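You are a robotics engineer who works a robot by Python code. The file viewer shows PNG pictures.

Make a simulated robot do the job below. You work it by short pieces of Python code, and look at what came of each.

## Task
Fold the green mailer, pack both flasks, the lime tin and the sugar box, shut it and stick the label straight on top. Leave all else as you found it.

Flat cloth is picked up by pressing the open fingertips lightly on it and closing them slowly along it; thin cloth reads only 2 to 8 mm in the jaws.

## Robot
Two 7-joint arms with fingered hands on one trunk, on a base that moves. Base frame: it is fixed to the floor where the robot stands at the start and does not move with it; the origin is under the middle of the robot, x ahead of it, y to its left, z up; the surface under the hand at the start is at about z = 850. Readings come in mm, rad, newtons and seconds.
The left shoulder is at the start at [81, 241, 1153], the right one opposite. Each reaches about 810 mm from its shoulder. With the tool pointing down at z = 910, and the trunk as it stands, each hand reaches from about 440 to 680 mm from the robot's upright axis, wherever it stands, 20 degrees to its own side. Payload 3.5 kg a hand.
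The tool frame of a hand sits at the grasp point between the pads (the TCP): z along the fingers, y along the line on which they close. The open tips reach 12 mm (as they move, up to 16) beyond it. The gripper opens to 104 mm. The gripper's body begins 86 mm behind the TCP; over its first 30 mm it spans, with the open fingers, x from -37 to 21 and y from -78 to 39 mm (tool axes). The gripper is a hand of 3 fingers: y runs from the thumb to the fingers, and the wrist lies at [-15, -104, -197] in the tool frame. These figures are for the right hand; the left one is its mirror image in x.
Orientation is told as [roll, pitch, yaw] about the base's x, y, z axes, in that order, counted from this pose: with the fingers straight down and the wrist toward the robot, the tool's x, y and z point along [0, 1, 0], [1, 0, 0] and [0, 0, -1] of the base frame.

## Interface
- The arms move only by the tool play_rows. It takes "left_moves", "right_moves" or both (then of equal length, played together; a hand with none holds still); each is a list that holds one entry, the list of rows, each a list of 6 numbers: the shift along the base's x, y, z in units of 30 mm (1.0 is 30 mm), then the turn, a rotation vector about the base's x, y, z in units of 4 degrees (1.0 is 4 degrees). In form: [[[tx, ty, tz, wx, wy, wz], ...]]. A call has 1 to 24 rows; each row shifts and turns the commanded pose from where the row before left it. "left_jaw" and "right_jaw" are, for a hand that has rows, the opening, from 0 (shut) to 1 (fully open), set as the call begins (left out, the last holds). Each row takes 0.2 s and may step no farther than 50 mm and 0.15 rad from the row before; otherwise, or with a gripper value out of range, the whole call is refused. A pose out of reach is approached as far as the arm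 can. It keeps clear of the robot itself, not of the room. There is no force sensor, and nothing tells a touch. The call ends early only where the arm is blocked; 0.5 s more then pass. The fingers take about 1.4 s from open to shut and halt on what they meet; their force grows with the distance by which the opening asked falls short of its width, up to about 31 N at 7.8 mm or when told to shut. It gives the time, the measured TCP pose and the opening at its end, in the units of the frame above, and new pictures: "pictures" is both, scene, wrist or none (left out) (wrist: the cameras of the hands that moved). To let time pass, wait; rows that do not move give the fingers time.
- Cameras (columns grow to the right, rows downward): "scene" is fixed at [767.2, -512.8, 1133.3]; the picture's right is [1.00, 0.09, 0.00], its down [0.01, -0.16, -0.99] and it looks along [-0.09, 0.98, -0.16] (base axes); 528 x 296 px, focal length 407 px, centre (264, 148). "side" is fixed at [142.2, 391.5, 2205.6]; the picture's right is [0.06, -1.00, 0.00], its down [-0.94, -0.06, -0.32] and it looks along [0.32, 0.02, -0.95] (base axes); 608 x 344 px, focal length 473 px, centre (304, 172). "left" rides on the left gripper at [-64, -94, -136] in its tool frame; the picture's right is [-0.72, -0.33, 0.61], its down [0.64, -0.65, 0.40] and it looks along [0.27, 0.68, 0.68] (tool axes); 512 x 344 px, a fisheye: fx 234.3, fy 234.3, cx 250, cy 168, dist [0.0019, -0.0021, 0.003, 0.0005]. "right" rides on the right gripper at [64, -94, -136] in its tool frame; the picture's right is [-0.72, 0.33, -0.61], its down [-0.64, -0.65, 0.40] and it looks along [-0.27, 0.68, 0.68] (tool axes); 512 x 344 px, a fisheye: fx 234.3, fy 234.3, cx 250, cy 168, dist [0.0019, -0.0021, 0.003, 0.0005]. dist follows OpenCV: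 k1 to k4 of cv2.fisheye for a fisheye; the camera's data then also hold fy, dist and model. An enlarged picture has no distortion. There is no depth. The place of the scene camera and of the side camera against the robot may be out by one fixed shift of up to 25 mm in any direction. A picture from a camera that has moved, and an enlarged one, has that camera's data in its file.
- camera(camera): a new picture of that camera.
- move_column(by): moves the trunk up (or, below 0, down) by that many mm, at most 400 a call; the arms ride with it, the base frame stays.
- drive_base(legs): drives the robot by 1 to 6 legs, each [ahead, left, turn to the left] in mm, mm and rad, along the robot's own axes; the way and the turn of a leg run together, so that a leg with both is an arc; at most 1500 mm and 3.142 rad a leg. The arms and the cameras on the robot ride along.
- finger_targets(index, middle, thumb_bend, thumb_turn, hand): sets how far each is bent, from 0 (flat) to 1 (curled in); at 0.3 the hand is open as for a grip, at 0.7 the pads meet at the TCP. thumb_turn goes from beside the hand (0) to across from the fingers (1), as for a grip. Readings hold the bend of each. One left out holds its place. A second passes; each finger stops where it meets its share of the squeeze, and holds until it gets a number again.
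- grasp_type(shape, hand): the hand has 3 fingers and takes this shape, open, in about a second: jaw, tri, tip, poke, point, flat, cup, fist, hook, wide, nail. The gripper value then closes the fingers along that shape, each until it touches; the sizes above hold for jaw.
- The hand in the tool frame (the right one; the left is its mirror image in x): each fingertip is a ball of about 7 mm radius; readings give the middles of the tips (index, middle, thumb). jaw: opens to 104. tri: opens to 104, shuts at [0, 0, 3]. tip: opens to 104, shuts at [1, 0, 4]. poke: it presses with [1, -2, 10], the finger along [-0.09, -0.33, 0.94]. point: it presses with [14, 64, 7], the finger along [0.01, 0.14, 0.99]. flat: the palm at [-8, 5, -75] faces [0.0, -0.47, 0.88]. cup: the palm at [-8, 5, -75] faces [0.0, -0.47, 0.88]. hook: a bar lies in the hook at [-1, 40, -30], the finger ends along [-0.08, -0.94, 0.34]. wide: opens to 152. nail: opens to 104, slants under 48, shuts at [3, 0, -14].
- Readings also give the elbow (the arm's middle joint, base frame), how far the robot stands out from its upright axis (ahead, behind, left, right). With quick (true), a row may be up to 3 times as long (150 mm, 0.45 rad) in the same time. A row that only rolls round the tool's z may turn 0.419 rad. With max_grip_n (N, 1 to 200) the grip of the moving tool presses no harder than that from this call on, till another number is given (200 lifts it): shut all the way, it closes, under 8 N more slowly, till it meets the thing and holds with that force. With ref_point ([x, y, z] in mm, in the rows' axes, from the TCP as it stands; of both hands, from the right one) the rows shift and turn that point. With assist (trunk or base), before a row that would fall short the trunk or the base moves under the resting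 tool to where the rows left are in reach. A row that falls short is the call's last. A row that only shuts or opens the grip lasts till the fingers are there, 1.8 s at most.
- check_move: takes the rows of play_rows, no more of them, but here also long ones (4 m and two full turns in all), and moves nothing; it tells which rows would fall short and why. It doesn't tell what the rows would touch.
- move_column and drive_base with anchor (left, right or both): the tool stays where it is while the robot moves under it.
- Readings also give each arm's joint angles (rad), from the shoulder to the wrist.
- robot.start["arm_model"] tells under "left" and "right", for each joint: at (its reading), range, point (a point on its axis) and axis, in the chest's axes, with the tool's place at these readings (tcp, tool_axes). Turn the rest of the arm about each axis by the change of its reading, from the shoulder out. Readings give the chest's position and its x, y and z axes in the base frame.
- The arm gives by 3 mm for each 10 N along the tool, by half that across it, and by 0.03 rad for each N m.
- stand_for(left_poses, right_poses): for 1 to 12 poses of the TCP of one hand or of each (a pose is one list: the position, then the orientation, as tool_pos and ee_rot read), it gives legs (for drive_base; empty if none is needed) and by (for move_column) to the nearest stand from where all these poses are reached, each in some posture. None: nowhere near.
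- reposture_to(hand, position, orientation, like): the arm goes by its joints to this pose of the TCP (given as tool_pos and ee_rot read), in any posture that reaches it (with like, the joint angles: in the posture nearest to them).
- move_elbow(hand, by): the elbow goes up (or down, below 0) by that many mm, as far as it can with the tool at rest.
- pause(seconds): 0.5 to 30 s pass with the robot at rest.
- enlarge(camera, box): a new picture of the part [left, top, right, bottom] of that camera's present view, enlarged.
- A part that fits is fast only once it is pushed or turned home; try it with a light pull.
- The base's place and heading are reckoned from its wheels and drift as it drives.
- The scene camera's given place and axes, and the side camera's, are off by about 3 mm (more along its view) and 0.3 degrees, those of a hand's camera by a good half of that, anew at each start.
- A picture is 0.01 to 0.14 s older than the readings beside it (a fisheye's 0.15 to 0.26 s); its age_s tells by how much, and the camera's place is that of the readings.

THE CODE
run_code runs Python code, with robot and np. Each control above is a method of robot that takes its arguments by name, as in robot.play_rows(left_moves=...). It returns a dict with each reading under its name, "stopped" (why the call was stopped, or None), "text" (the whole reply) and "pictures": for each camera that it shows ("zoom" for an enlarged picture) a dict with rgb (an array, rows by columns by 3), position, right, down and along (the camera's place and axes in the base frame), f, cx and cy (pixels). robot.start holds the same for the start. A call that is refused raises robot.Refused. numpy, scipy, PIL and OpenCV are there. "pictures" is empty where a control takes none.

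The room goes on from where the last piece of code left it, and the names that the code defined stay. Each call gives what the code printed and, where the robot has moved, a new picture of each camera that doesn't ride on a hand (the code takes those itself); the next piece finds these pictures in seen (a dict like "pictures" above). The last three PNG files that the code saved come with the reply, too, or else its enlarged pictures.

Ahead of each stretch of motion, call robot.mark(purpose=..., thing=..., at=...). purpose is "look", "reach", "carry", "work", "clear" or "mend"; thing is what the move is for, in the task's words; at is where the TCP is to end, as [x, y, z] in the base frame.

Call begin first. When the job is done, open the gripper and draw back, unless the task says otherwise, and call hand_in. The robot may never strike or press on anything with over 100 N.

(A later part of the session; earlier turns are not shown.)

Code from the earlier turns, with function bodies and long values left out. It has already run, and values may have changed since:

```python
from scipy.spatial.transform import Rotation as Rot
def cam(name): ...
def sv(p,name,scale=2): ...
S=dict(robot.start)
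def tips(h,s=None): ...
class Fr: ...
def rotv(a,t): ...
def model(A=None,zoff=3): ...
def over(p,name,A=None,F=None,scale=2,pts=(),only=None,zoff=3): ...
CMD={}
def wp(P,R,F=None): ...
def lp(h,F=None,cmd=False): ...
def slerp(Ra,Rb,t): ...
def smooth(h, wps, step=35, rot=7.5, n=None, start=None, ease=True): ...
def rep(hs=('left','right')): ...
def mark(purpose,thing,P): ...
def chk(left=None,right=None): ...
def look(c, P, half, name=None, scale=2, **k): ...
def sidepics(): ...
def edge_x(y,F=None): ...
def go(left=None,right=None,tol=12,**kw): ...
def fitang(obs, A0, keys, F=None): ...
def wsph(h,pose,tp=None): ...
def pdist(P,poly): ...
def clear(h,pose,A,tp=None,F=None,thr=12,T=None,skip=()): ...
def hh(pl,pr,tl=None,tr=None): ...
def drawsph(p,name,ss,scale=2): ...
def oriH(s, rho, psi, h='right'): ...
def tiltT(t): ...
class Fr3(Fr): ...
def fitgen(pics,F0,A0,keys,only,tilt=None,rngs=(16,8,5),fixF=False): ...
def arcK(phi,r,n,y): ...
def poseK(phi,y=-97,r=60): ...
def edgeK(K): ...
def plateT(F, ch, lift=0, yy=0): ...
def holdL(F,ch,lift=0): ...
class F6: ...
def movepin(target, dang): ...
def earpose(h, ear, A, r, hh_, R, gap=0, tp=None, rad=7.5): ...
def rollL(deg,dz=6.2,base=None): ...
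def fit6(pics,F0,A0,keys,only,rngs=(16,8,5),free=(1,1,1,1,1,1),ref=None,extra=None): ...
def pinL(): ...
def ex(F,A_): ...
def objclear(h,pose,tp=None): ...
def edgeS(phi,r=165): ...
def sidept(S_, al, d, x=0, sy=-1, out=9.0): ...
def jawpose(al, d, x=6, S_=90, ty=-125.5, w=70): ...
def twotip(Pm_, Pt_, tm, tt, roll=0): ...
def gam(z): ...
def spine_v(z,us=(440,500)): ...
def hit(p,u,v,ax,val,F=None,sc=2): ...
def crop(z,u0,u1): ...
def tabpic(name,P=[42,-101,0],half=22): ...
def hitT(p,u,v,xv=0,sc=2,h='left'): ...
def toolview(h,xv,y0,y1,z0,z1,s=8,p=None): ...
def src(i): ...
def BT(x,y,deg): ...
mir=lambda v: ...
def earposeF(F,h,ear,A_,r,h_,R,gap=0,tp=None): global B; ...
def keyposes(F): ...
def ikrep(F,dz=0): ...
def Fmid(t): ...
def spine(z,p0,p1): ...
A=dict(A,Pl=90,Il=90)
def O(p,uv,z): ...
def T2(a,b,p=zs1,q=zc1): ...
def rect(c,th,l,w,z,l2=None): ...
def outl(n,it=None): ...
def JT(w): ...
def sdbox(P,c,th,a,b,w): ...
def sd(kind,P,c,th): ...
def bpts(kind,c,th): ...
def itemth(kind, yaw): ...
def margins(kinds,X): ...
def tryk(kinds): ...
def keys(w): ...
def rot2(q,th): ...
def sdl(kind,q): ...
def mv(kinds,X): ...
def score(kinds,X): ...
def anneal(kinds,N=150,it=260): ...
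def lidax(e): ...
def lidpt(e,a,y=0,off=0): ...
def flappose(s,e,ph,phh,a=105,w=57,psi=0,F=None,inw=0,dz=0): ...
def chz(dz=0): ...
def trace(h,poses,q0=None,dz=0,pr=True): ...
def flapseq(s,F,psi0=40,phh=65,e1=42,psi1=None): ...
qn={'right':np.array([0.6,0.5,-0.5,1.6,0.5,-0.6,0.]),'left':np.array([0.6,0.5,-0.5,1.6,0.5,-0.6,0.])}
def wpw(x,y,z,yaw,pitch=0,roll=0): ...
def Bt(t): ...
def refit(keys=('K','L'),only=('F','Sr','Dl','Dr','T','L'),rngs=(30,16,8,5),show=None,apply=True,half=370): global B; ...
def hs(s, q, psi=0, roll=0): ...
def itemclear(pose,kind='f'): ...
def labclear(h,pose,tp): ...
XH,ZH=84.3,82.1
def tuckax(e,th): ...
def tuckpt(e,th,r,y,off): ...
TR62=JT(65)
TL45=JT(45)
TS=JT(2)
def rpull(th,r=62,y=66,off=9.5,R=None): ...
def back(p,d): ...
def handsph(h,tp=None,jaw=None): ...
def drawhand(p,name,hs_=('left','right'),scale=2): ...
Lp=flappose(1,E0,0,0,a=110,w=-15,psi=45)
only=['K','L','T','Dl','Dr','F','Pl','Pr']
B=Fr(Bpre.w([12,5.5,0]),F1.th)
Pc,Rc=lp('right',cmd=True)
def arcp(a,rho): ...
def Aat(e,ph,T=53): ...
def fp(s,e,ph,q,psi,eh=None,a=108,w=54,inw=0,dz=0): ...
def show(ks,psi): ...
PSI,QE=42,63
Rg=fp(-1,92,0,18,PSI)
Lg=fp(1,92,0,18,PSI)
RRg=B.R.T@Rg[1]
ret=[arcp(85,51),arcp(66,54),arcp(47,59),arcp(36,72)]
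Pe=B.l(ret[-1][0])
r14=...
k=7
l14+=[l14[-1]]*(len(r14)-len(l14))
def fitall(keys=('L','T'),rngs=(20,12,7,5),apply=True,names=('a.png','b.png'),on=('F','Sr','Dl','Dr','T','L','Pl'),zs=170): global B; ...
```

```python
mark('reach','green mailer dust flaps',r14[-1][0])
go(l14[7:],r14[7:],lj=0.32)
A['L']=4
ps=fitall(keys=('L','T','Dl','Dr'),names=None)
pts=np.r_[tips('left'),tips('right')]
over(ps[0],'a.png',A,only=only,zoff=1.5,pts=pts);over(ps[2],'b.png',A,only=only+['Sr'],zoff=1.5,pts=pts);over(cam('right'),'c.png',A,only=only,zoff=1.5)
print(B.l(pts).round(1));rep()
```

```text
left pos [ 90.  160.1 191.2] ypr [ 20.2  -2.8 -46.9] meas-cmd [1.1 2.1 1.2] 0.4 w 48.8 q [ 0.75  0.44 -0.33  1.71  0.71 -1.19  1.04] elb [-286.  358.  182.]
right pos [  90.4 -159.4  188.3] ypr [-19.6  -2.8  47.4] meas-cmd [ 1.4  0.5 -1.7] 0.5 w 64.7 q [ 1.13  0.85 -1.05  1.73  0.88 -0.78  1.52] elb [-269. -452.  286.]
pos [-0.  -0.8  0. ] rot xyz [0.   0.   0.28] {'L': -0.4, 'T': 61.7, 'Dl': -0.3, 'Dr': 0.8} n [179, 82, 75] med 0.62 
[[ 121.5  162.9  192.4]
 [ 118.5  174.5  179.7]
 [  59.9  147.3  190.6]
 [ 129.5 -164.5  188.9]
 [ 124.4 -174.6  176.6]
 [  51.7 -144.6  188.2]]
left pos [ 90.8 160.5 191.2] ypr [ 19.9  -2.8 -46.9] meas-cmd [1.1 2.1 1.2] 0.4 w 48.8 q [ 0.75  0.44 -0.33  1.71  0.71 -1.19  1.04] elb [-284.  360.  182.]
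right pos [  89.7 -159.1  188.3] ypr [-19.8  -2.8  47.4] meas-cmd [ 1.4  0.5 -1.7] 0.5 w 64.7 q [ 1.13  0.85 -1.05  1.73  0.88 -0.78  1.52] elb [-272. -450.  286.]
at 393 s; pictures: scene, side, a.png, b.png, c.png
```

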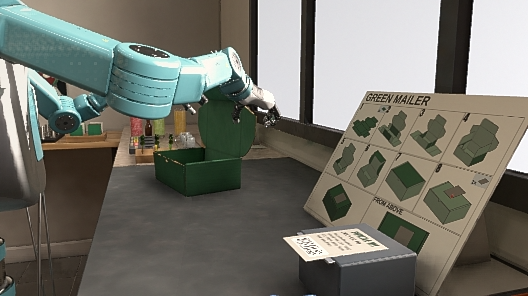

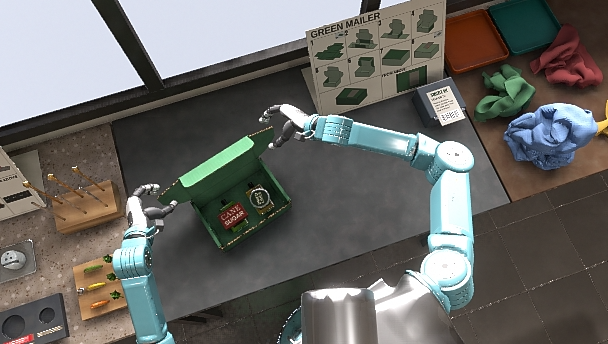

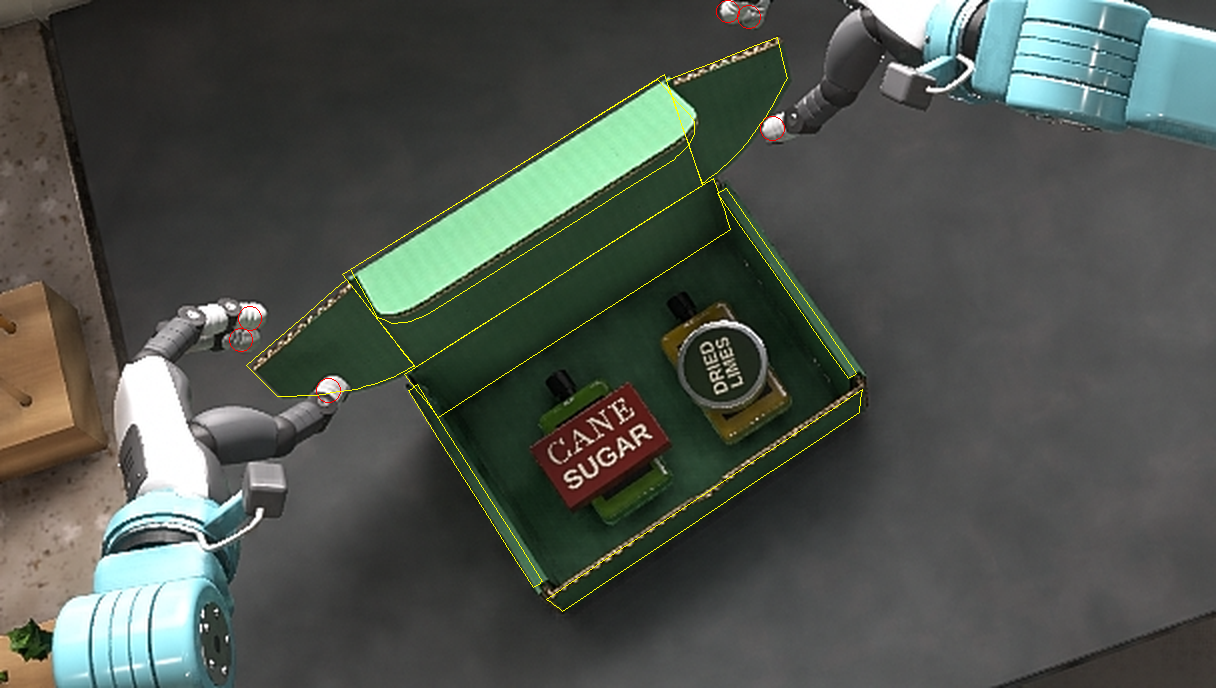

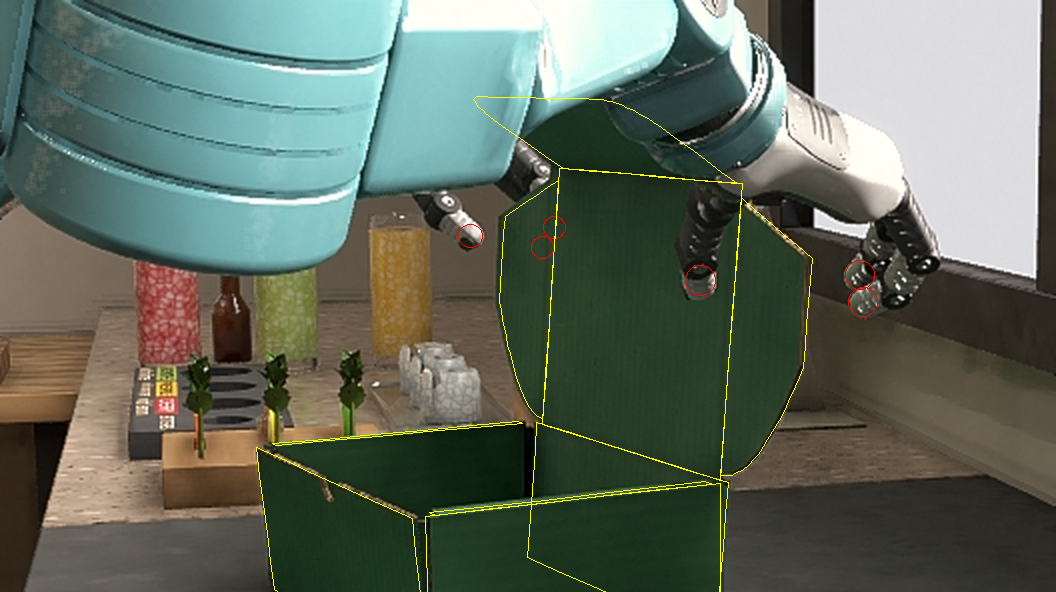

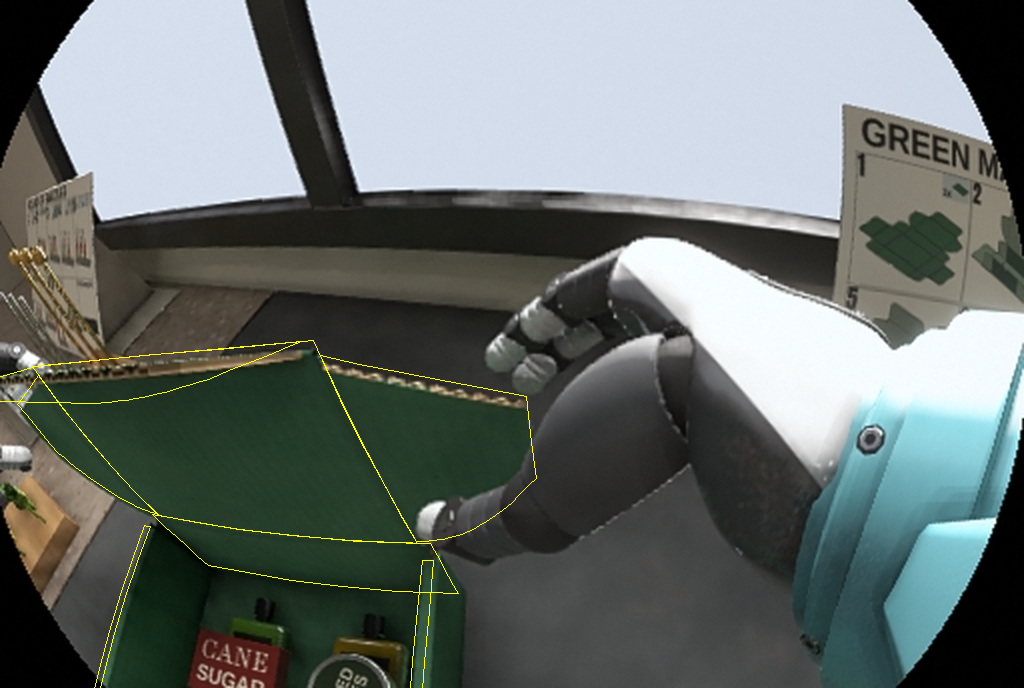

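```python
A.update(L=1.5,T=52,Dl=0,Dr=0)
OFF={'left':B.R@np.array([-0.5,-1.5,-1.]),'right':B.R@np.array([-1,0,1.])}
def fpo(h,e,ph,q,eh=None,**k):
    P,R=fp(1 if h=='left' else -1,e,ph,q,PSI,eh,w=52,**k);return P+OFF[h],R
mark('work','green mailer dust flaps',fpo('right',91,95,QE)[0])
go([fpo('left',94,0,18,93)],[fpo('right',94,0,18,93)],lj=0,rj=0,max_grip_n=200)
print(np.round(S['left_fingertips'],1),np.round(S['right_fingertips'],1))
if max(S['left_width'],S['right_width'])>6:
    go([CMD['left']]*2,[CMD['right']]*2);print(np.round(S['left_fingertips'],1),np.round(S['right_fingertips'],1))
ks=[(93.5,12,2.5),(93,25,3),(92.5,38,2)]
go([fpo('left',e,ph,18+45*ph/95,inw=i,dz=-1.5) for e,ph,i in ks],[fpo('right',e,ph,18+45*ph/95,inw=i,dz=-1.5) for e,ph,i in ks])
A.update(Dl=38,Dr=38,L=3)
ps=fitall(keys=('L','Dl','Dr'),names=None,apply=False)
pts=np.r_[tips('left'),tips('right')];print(B.l(pts).round(1))
over(ps[0],'a.png',A,only=only,zoff=1.5,pts=pts);over(ps[2],'b.png',A,only=only+['Sr'],zoff=1.5,pts=pts);over(cam('right'),'c.png',A,only=only,zoff=1.5)
```

```text
left pos [ 91.3 157.  189.1] ypr [ 21.   -3.7 -46.8] meas-cmd [-0.1  1.5  0.3] 0.5 w 20.5 q [ 0.76  0.43 -0.33  1.7   0.7  -1.2   1.05] elb [-278.  355.  182.]
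right pos [  91.1 -157.   190.4] ypr [-21.1  -4.5  47.2] meas-cmd [ 0.2 -0.  -0.4] 0.4 w 34.1 q [ 1.14  0.83 -1.05  1.71  0.91 -0.8   1.5 ] elb [-265. -448.  285.]
[[ -5.3  17.6   4. ]
 [ 10.8  13.9   4.2]
 [ -0.4 -20.2   2.5]] [[  5.8  22.    4. ]
 [-11.5  22.3   4.2]
 [ -0.3 -26.9   2.9]]
left pos [ 91.5 156.6 189.6] ypr [ 21.   -3.8 -46.8] meas-cmd [0.2 1.1 0.8] 0.4 w 1.2 q [ 0.76  0.43 -0.33  1.7   0.7  -1.2   1.05] elb [-278.  355.  182.]
right pos [  91.  -156.4  190. ] ypr [-21.1  -4.5  47.2] meas-cmd [ 0.2  0.6 -0.8] 0.4 w 0.2 q [ 1.14  0.83 -1.05  1.71  0.91 -0.8   1.5 ] elb [-265. -448.  285.]
[[-6.1  3.8  2.1]
 [ 8.9  5.3  4.1]
 [-0.3 -8.4  1.8]] [[ 5.   3.3  2.9]
 [-6.5  5.7  4. ]
 [ 0.  -7.7  2.1]]
left pos [ 56.7 148.2 190.2] ypr [ 38.   -1.9 -46.3] meas-cmd [0.1 5.7 1.3] 1.0 w 0.0 q [ 0.64  0.36 -0.4   2.    0.24 -1.41  1.47] elb [-302.  337.  153.]
right pos [  59.1 -149.6  191.4] ypr [-38.3  -2.6  46.3] meas-cmd [ 3.1 -5.7  0.5] 0.5 w 0.2 q [ 1.04  0.79 -1.01  2.01  0.43 -1.22  2.04] elb [-269. -439.  262.]
pos [-10.4   0.1   0. ] rot xyz [ 0.    0.   -0.08] {'L': -1.4, 'Dl': 33.8, 'Dr': 30.7} n [161, 80, 73] med 0.63 
[[  62.8  144.4  192.2]
 [  56.6  155.   179.4]
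 [  50.8  141.9  189.4]
 [  66.1 -146.4  193.1]
 [  59.8 -155.4  181. ]
 [  53.8 -143.8  190.2]]
at 397 s; pictures: scene, side, a.png, b.png, c.png
```

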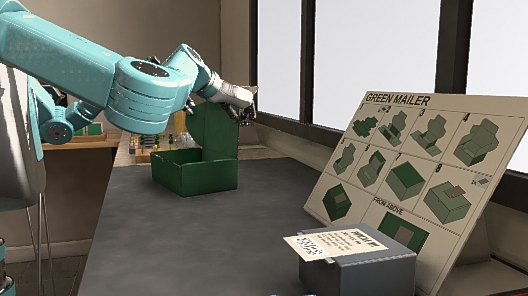

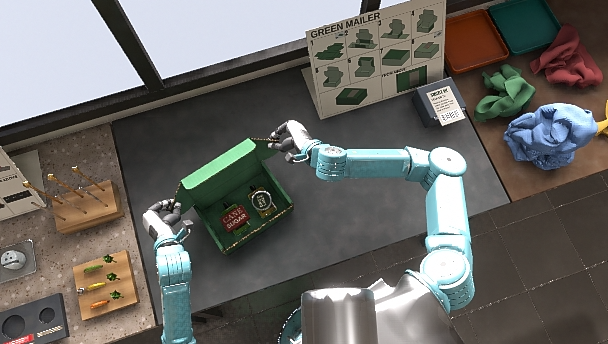

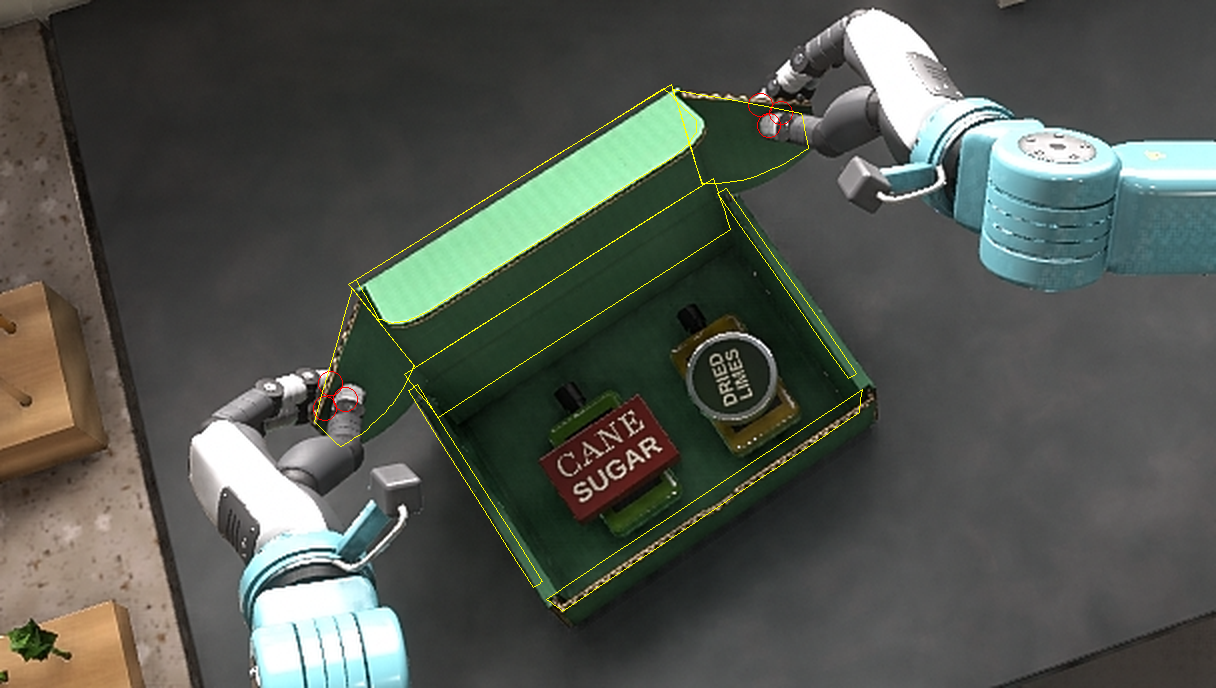

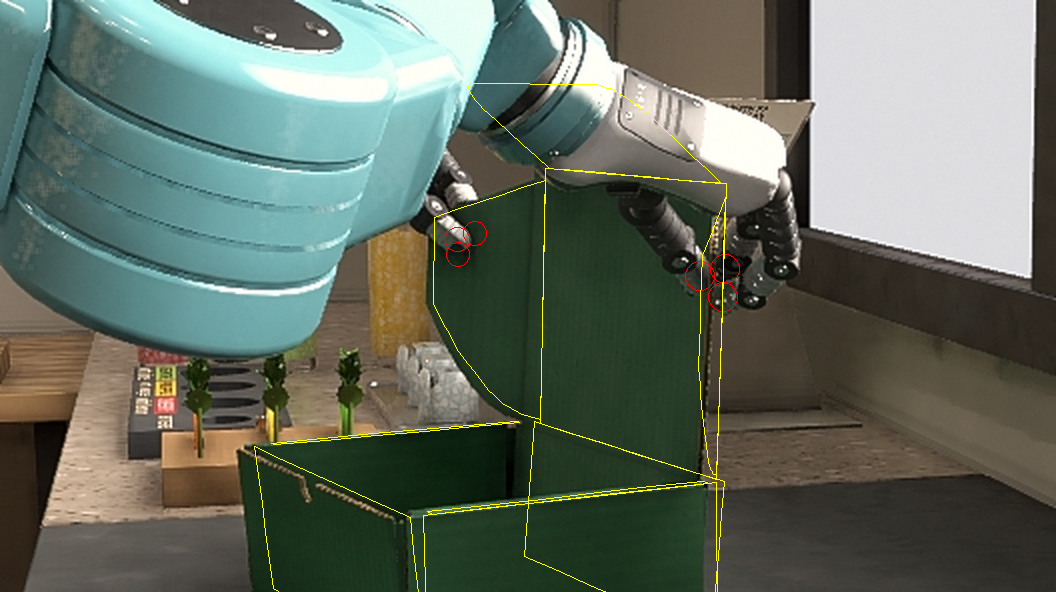

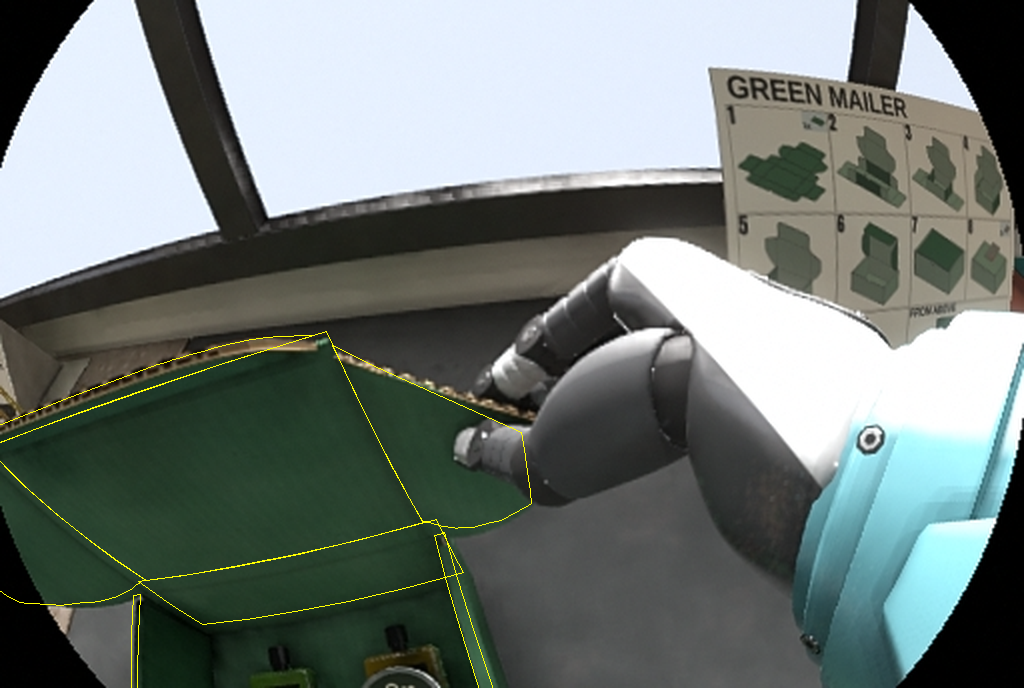

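```python
B=Fr(B.w([-9,0,0]),B.th)
ks=[(94.5,49,3),(93.5,61,2.5),(92.5,73,2.5),(91.5,85,2.5),(91,95,2)]
go([fpo('left',e,ph,18+45*ph/95,inw=i,dz=-1.5) for e,ph,i in ks],[fpo('right',e,ph,18+45*ph/95,inw=i,dz=-1.5) for e,ph,i in ks])
print(np.round(S['left_fingertips'],1),np.round(S['right_fingertips'],1))
A.update(Dl=94,Dr=94,L=4)
ps=fitall(keys=('L','Dl','Dr'),names=None,apply=False)
pts=np.r_[tips('left'),tips('right')];print(B.l(pts).round(1))
over(ps[0],'a.png',A,only=only,zoff=1.5,pts=pts);over(ps[2],'b.png',A,only=only+['Sr'],zoff=1.5,pts=pts);over(cam('right'),'c.png',A,only=only,zoff=1.5)
```

```text
left pos [ 36.1 106.8 192.7] ypr [ 64.9   0.4 -46.9] meas-cmd [2.2 9.9 4.2] 2.3 w 0.2 q [ 0.69  0.13 -0.72  2.02 -0.4  -1.83  1.92] elb [-278.  261.  146.]
right pos [  34.4 -106.6  191.7] ypr [-64.2   0.5  47. ] meas-cmd [ 1.  -8.1  1.2] 1.8 w 0.2 q [ 1.08  0.41 -1.17  2.03  0.05 -1.93  2.45] elb [-211. -338.  234.]
[[-4.9  6.   2.9]
 [13.3  1.3  3.1]
 [-3.9 -8.1  2.5]] [[ 6.2  4.8  4.4]
 [-8.4  2.9  2.6]
 [ 4.4 -7.6  2.8]]
pos [-6.   0.3  0. ] rot xyz [0.   0.   0.42] {'L': -1.1, 'Dl': 89.6, 'Dr': 90.6} n [113, 90, 91] med 0.56 
[[  43.6  110.   194.3]
 [  30.5  110.9  180.9]
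 [  36.8   97.6  193.8]
 [  43.1 -107.7  193.3]
 [  32.2 -110.9  183.8]
 [  35.7  -97.6  193. ]]
at 399 s; pictures: scene, side, a.png, b.png, c.png
```

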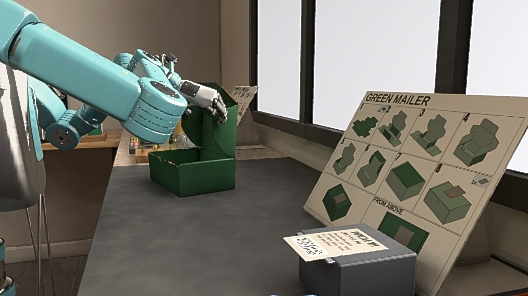

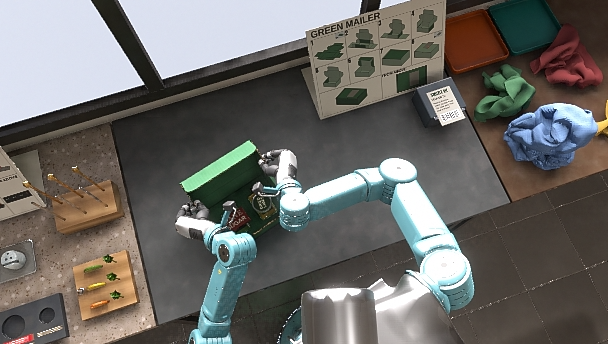

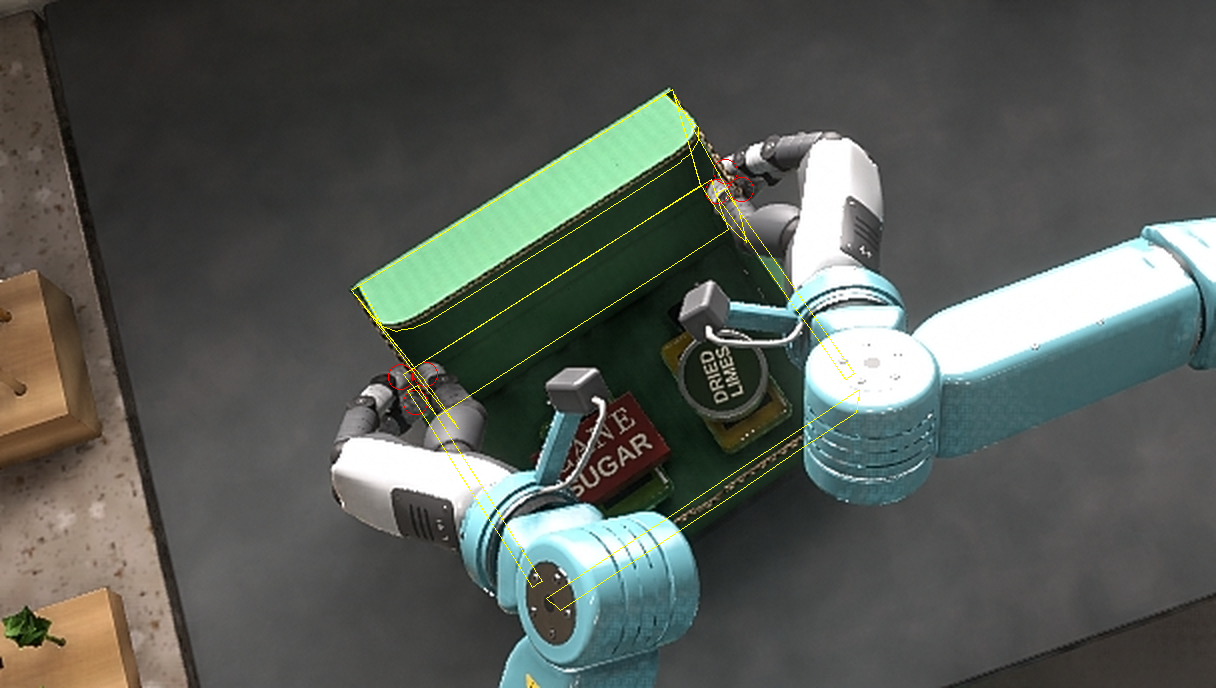

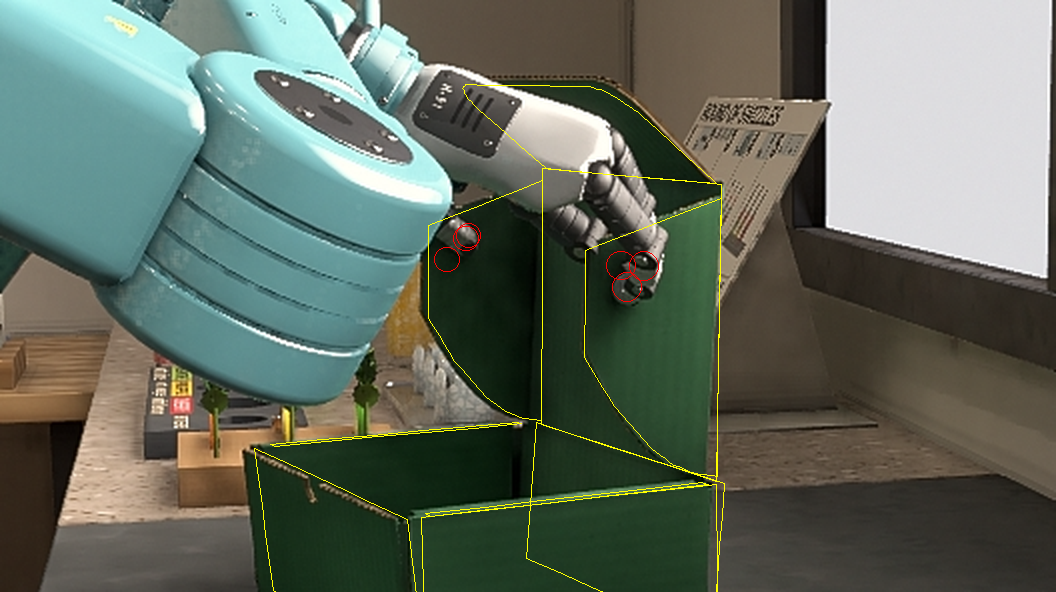

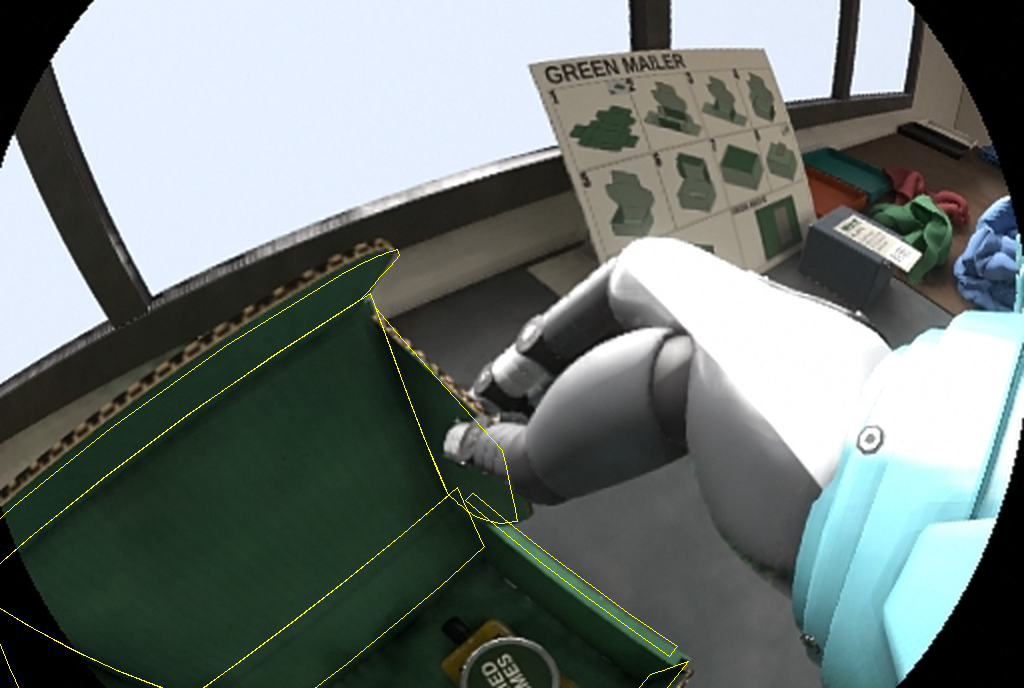

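```python
B=Fr(B.w([-6,0.3,0]),B.th+np.radians(0.4));A.update(L=-0.4,Dl=90,Dr=90)
C0={h:lp(h,cmd=True) for h in('left','right')};print({h:C0[h][0].round(1) for h in C0})
Hn=np.array([XH,0,ZH])
def sw(h,d,inw=0,k=0.6,dr=0):
    # lid swung shut by d degrees from the present pose
    P,R=C0[h];s=1 if h=='left' else -1;v=P-Hn;y=v[1];v=v*[1,0,1];v=v*(1+dr/np.linalg.norm(v))
    Q=rotv([0,1,0],-np.radians(d))
    return wp(Hn+Q@v+[0,y-s*inw,0],rotv([0,1,0],-np.radians(d*k))@R)
print(B.l(sw('right',54)[0]),B.l(sw('right',54)[0]+sw('right',54)[1]@[-15,-104,-197]))
ks=[(5,2),(12,3.5),(20,3.5),(27,3.5),(32,3.5)]
mark('work','green mailer lid',sw('right',54)[0])
go([sw('left',d,i) for d,i in ks],[sw('right',d,i) for d,i in ks],tol=18)
print(np.round(S['left_fingertips'],1),np.round(S['right_fingertips'],1))
A.update(Dl=92,Dr=92,L=28)
ps=fitall(keys=('L','Dl','Dr','T'),names=None,apply=False)
pts=np.r_[tips('left'),tips('right')];print(B.l(pts).round(1))
over(ps[0],'a.png',A,only=only,zoff=1.5,pts=pts);z=look('scene',[20,0,120],200,'b.png');sv(cam('right'),'c.png')
```

```text
{'left': array([ 40.6,  96.4, 188.5]), 'right': array([ 38.7, -99. , 190.5])}
[-30.19  -99.04  108.918] [-252.203  -76.109  114.779]
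left pos [ -8.6 103.6 156.3] ypr [ 48.   20.3 -63.8] meas-cmd [ 0.6 10.7  7.2] 2.7 w 0.1 q [ 0.42  0.29 -0.96  2.11 -0.83 -1.58  2.29] elb [-347.  306.  107.]
right pos [ -10.8 -102.8  152. ] ypr [-48.4  20.1  64. ] meas-cmd [ 1.  -7.2  2.1] 2.2 w 0.2 q [ 0.78  0.45 -1.34  2.11 -0.6  -1.84  2.6 ] elb [-273. -346.  170.]
[[-5.6  9.7  3.8]
 [12.3  1.5  4.1]
 [-3.  -7.   2. ]] [[ 6.7  6.9  5.4]
 [-6.1  5.   4.2]
 [ 5.6 -7.4  1.9]]
pos [2.7 3.3 0. ] rot xyz [0.   0.   0.82] {'L': 31.4, 'Dl': 92.7, 'Dr': 83.1, 'T': 53.5} n [117, 72, 91] med 0.86 
[[   0.4  109.6  161.2]
 [  -8.5  107.3  143.8]
 [  -8.6   95.8  157.1]
 [  -1.2 -105.4  156.8]
 [  -7.2 -107.8  145.5]
 [ -10.2  -93.9  155.1]]
at 400 s; pictures: scene, side, a.png, b.png, c.png
```

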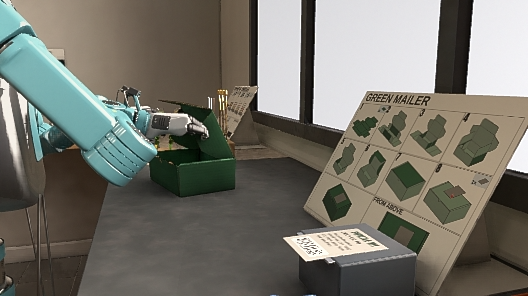

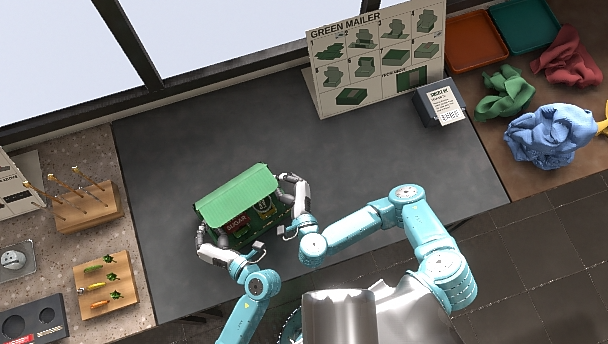

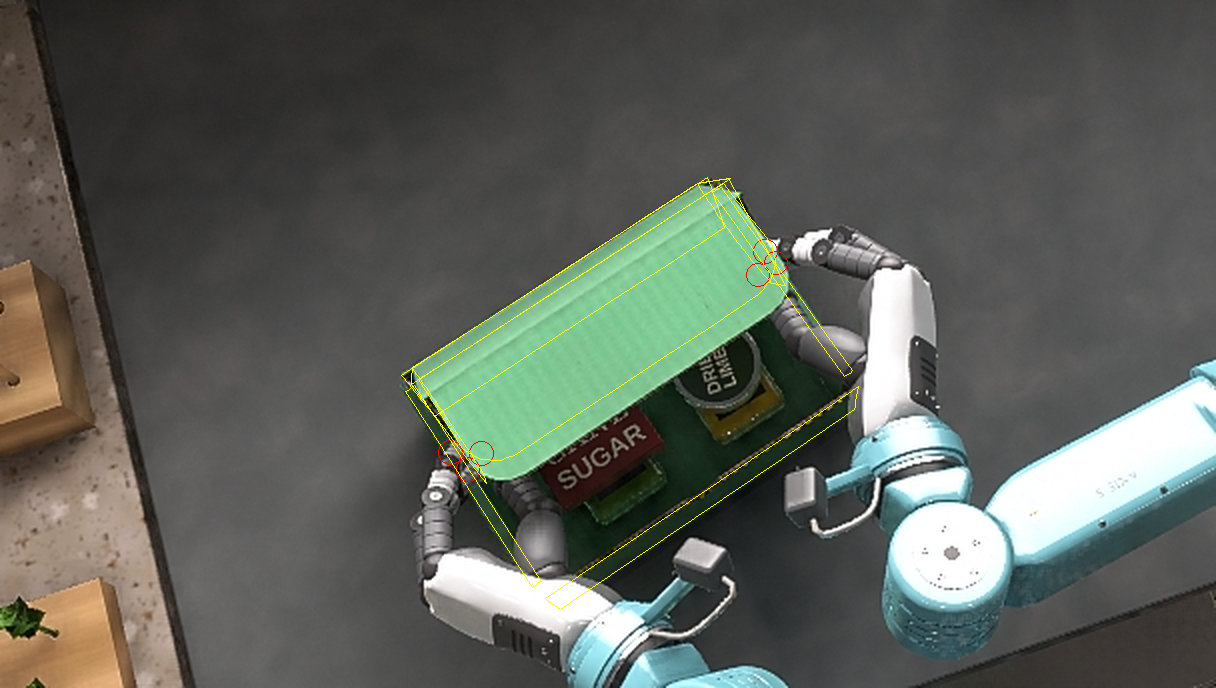

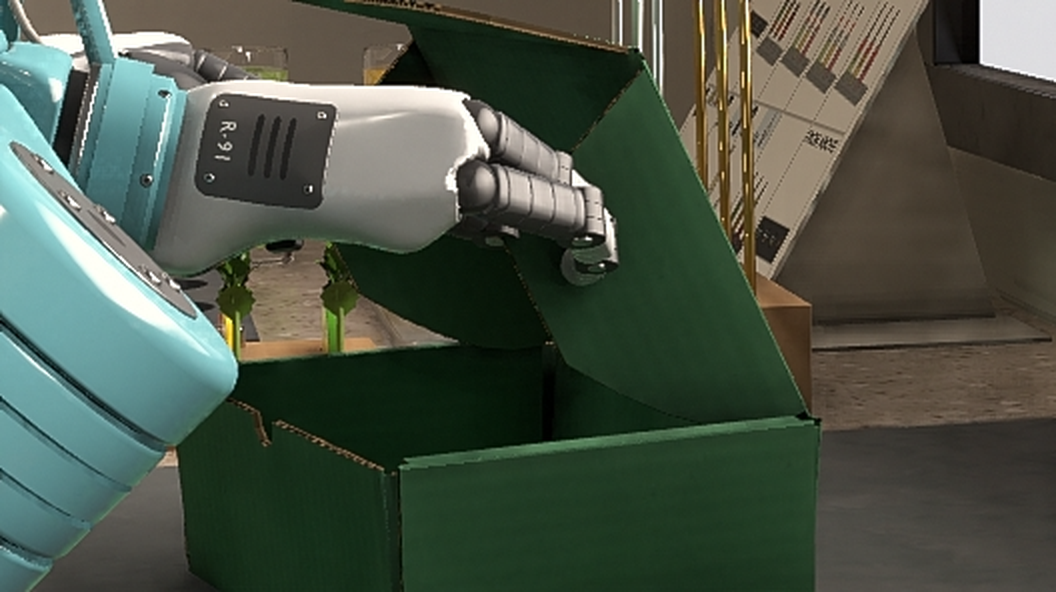

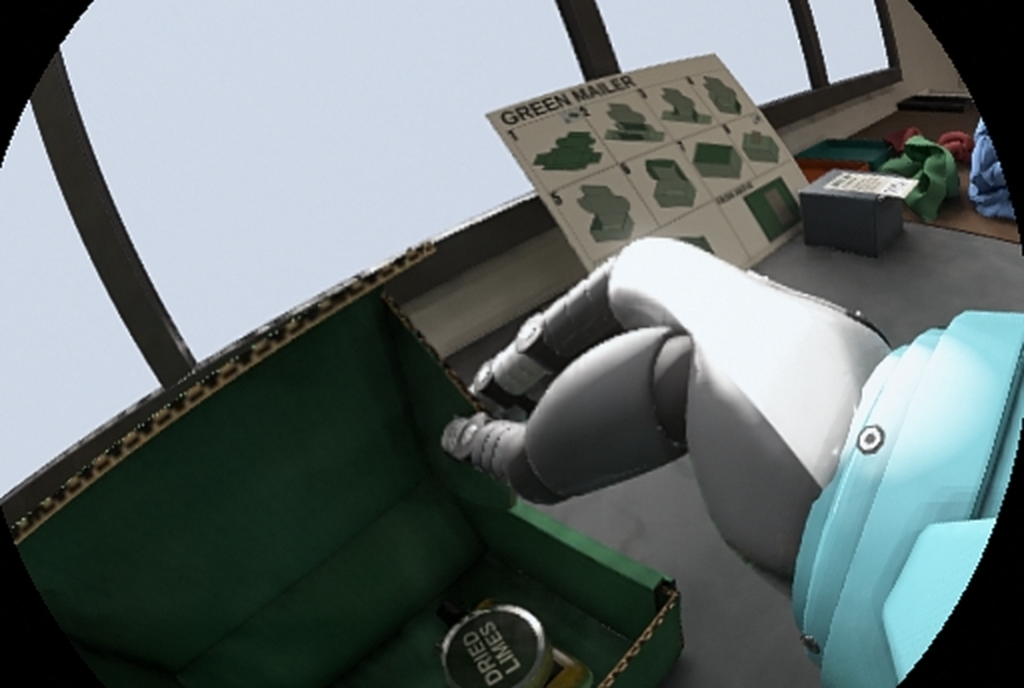

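```python
A.update(L=30.5,Dl=92,Dr=92)
z=look('scene',[55,105,88],70);sv(z,'a.png')
z=look('left',[50,105,88],60);
im=np.clip((z['rgb']/255.)**0.5*255,0,255);sv(dict(z,rgb=im),'b.png')
z=look('right',[50,105,88],70);
im=np.clip((z['rgb']/255.)**0.5*255,0,255);sv(dict(z,rgb=im),'c.png')
```

```text
at 400 s; pictures: a.png, b.png, c.png
```

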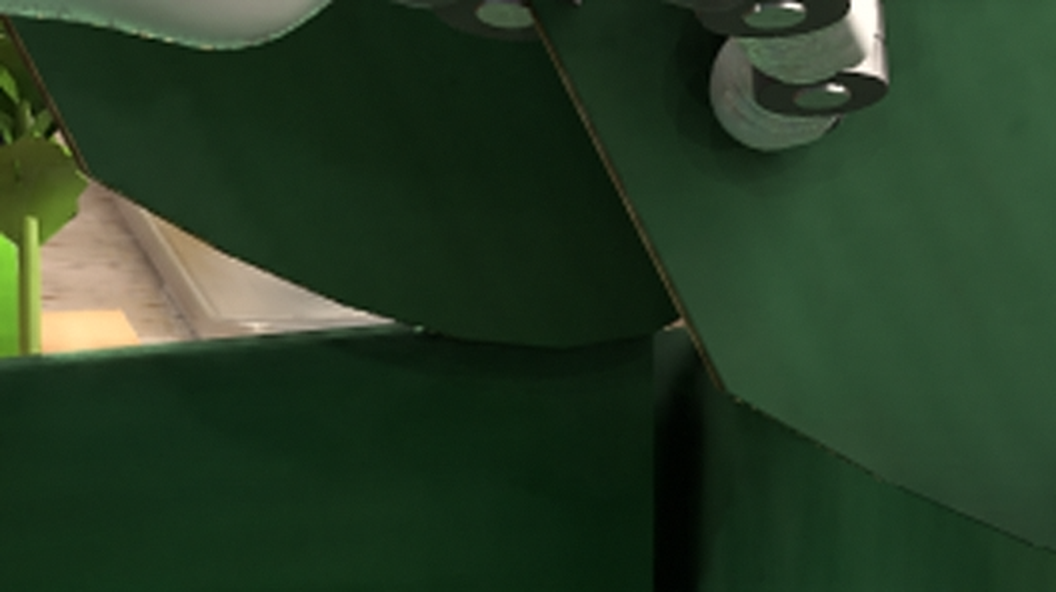

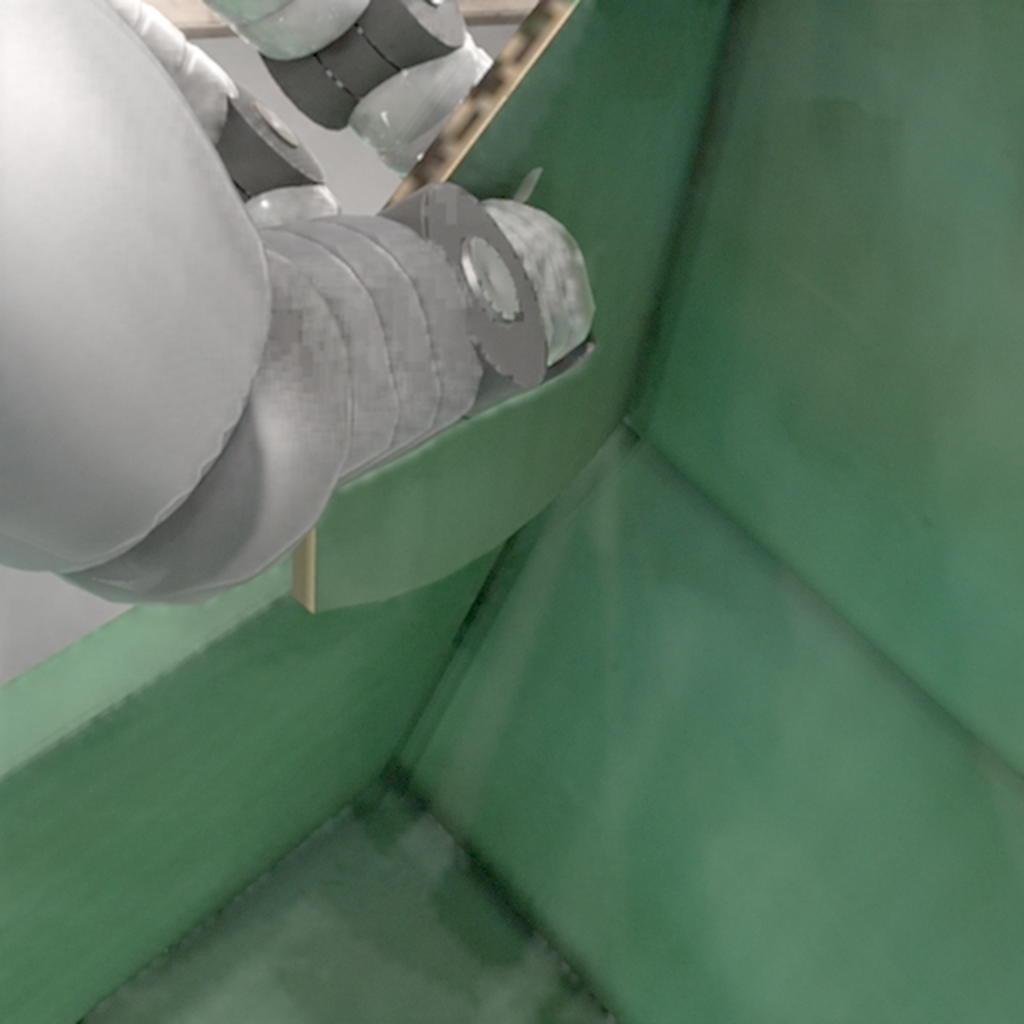

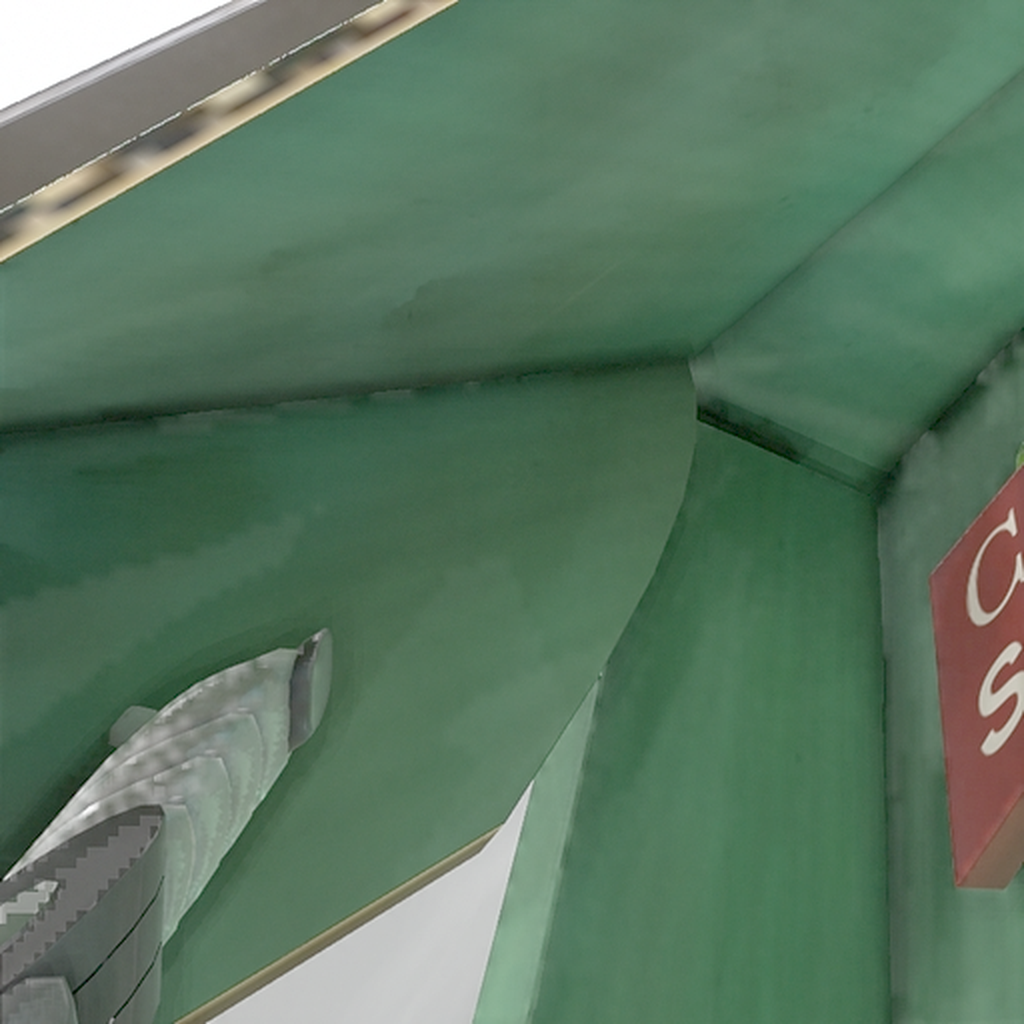

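```python
ks=[(39,3),(46,2.5),(52,1.5),(55,0)]
go([sw('left',d,i) for d,i in ks],[sw('right',d,i) for d,i in ks],tol=20)
print(np.round(S['left_fingertips'],1),np.round(S['right_fingertips'],1))
A.update(Dl=91,Dr=91,L=52)
ps=fitall(keys=('L','T'),names=None,apply=False,on=('F','Sr','T','L','Pl'),zs=130)
pts=np.r_[tips('left'),tips('right')];print(B.l(pts).round(1))
over(ps[0],'a.png',A,only=only,zoff=1.5,pts=pts);over(ps[2],'b.png',A,only=only+['Sr'],zoff=1.5,pts=pts);sv(cam('right'),'c.png')
```

```text
left pos [-26.5 103.3 110. ] ypr [ 19.1  50.7 -71.3] meas-cmd [1.4 6.9 2.7] 2.0 w 0.8 q [ 0.32  0.36 -1.08  1.92 -1.18 -1.42  2.69] elb [-376.  324.  102.]
right pos [ -29.7 -103.5  108.4] ypr [-19.6  50.4  71.7] meas-cmd [ 0.9 -4.4  1.5] 1.6 w 0.2 q [ 0.52  0.44 -1.33  1.92 -1.05 -1.63  2.8 ] elb [-330. -344.  128.]
[[-5.2  6.3  4.1]
 [ 8.   3.4  4.8]
 [-2.5 -7.8  1.2]] [[ 6.7  6.9  5.4]
 [-9.1  3.7  3.5]
 [ 5.1 -6.8  1.8]]
pos [ 3.1 -3.4  0. ] rot xyz [ 0.   0.  -0.1] {'L': 54.3, 'T': 54.2} n [77, 73, 117] med 0.43 
[[ -19.9  106.1  115.7]
 [ -21.7  107.3  102.3]
 [ -28.    95.2  110.2]
 [ -21.5 -106.   115.3]
 [ -26.1 -108.4  100. ]
 [ -29.9  -95.2  111.2]]
at 402 s; pictures: scene, side, a.png, b.png, c.png
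```

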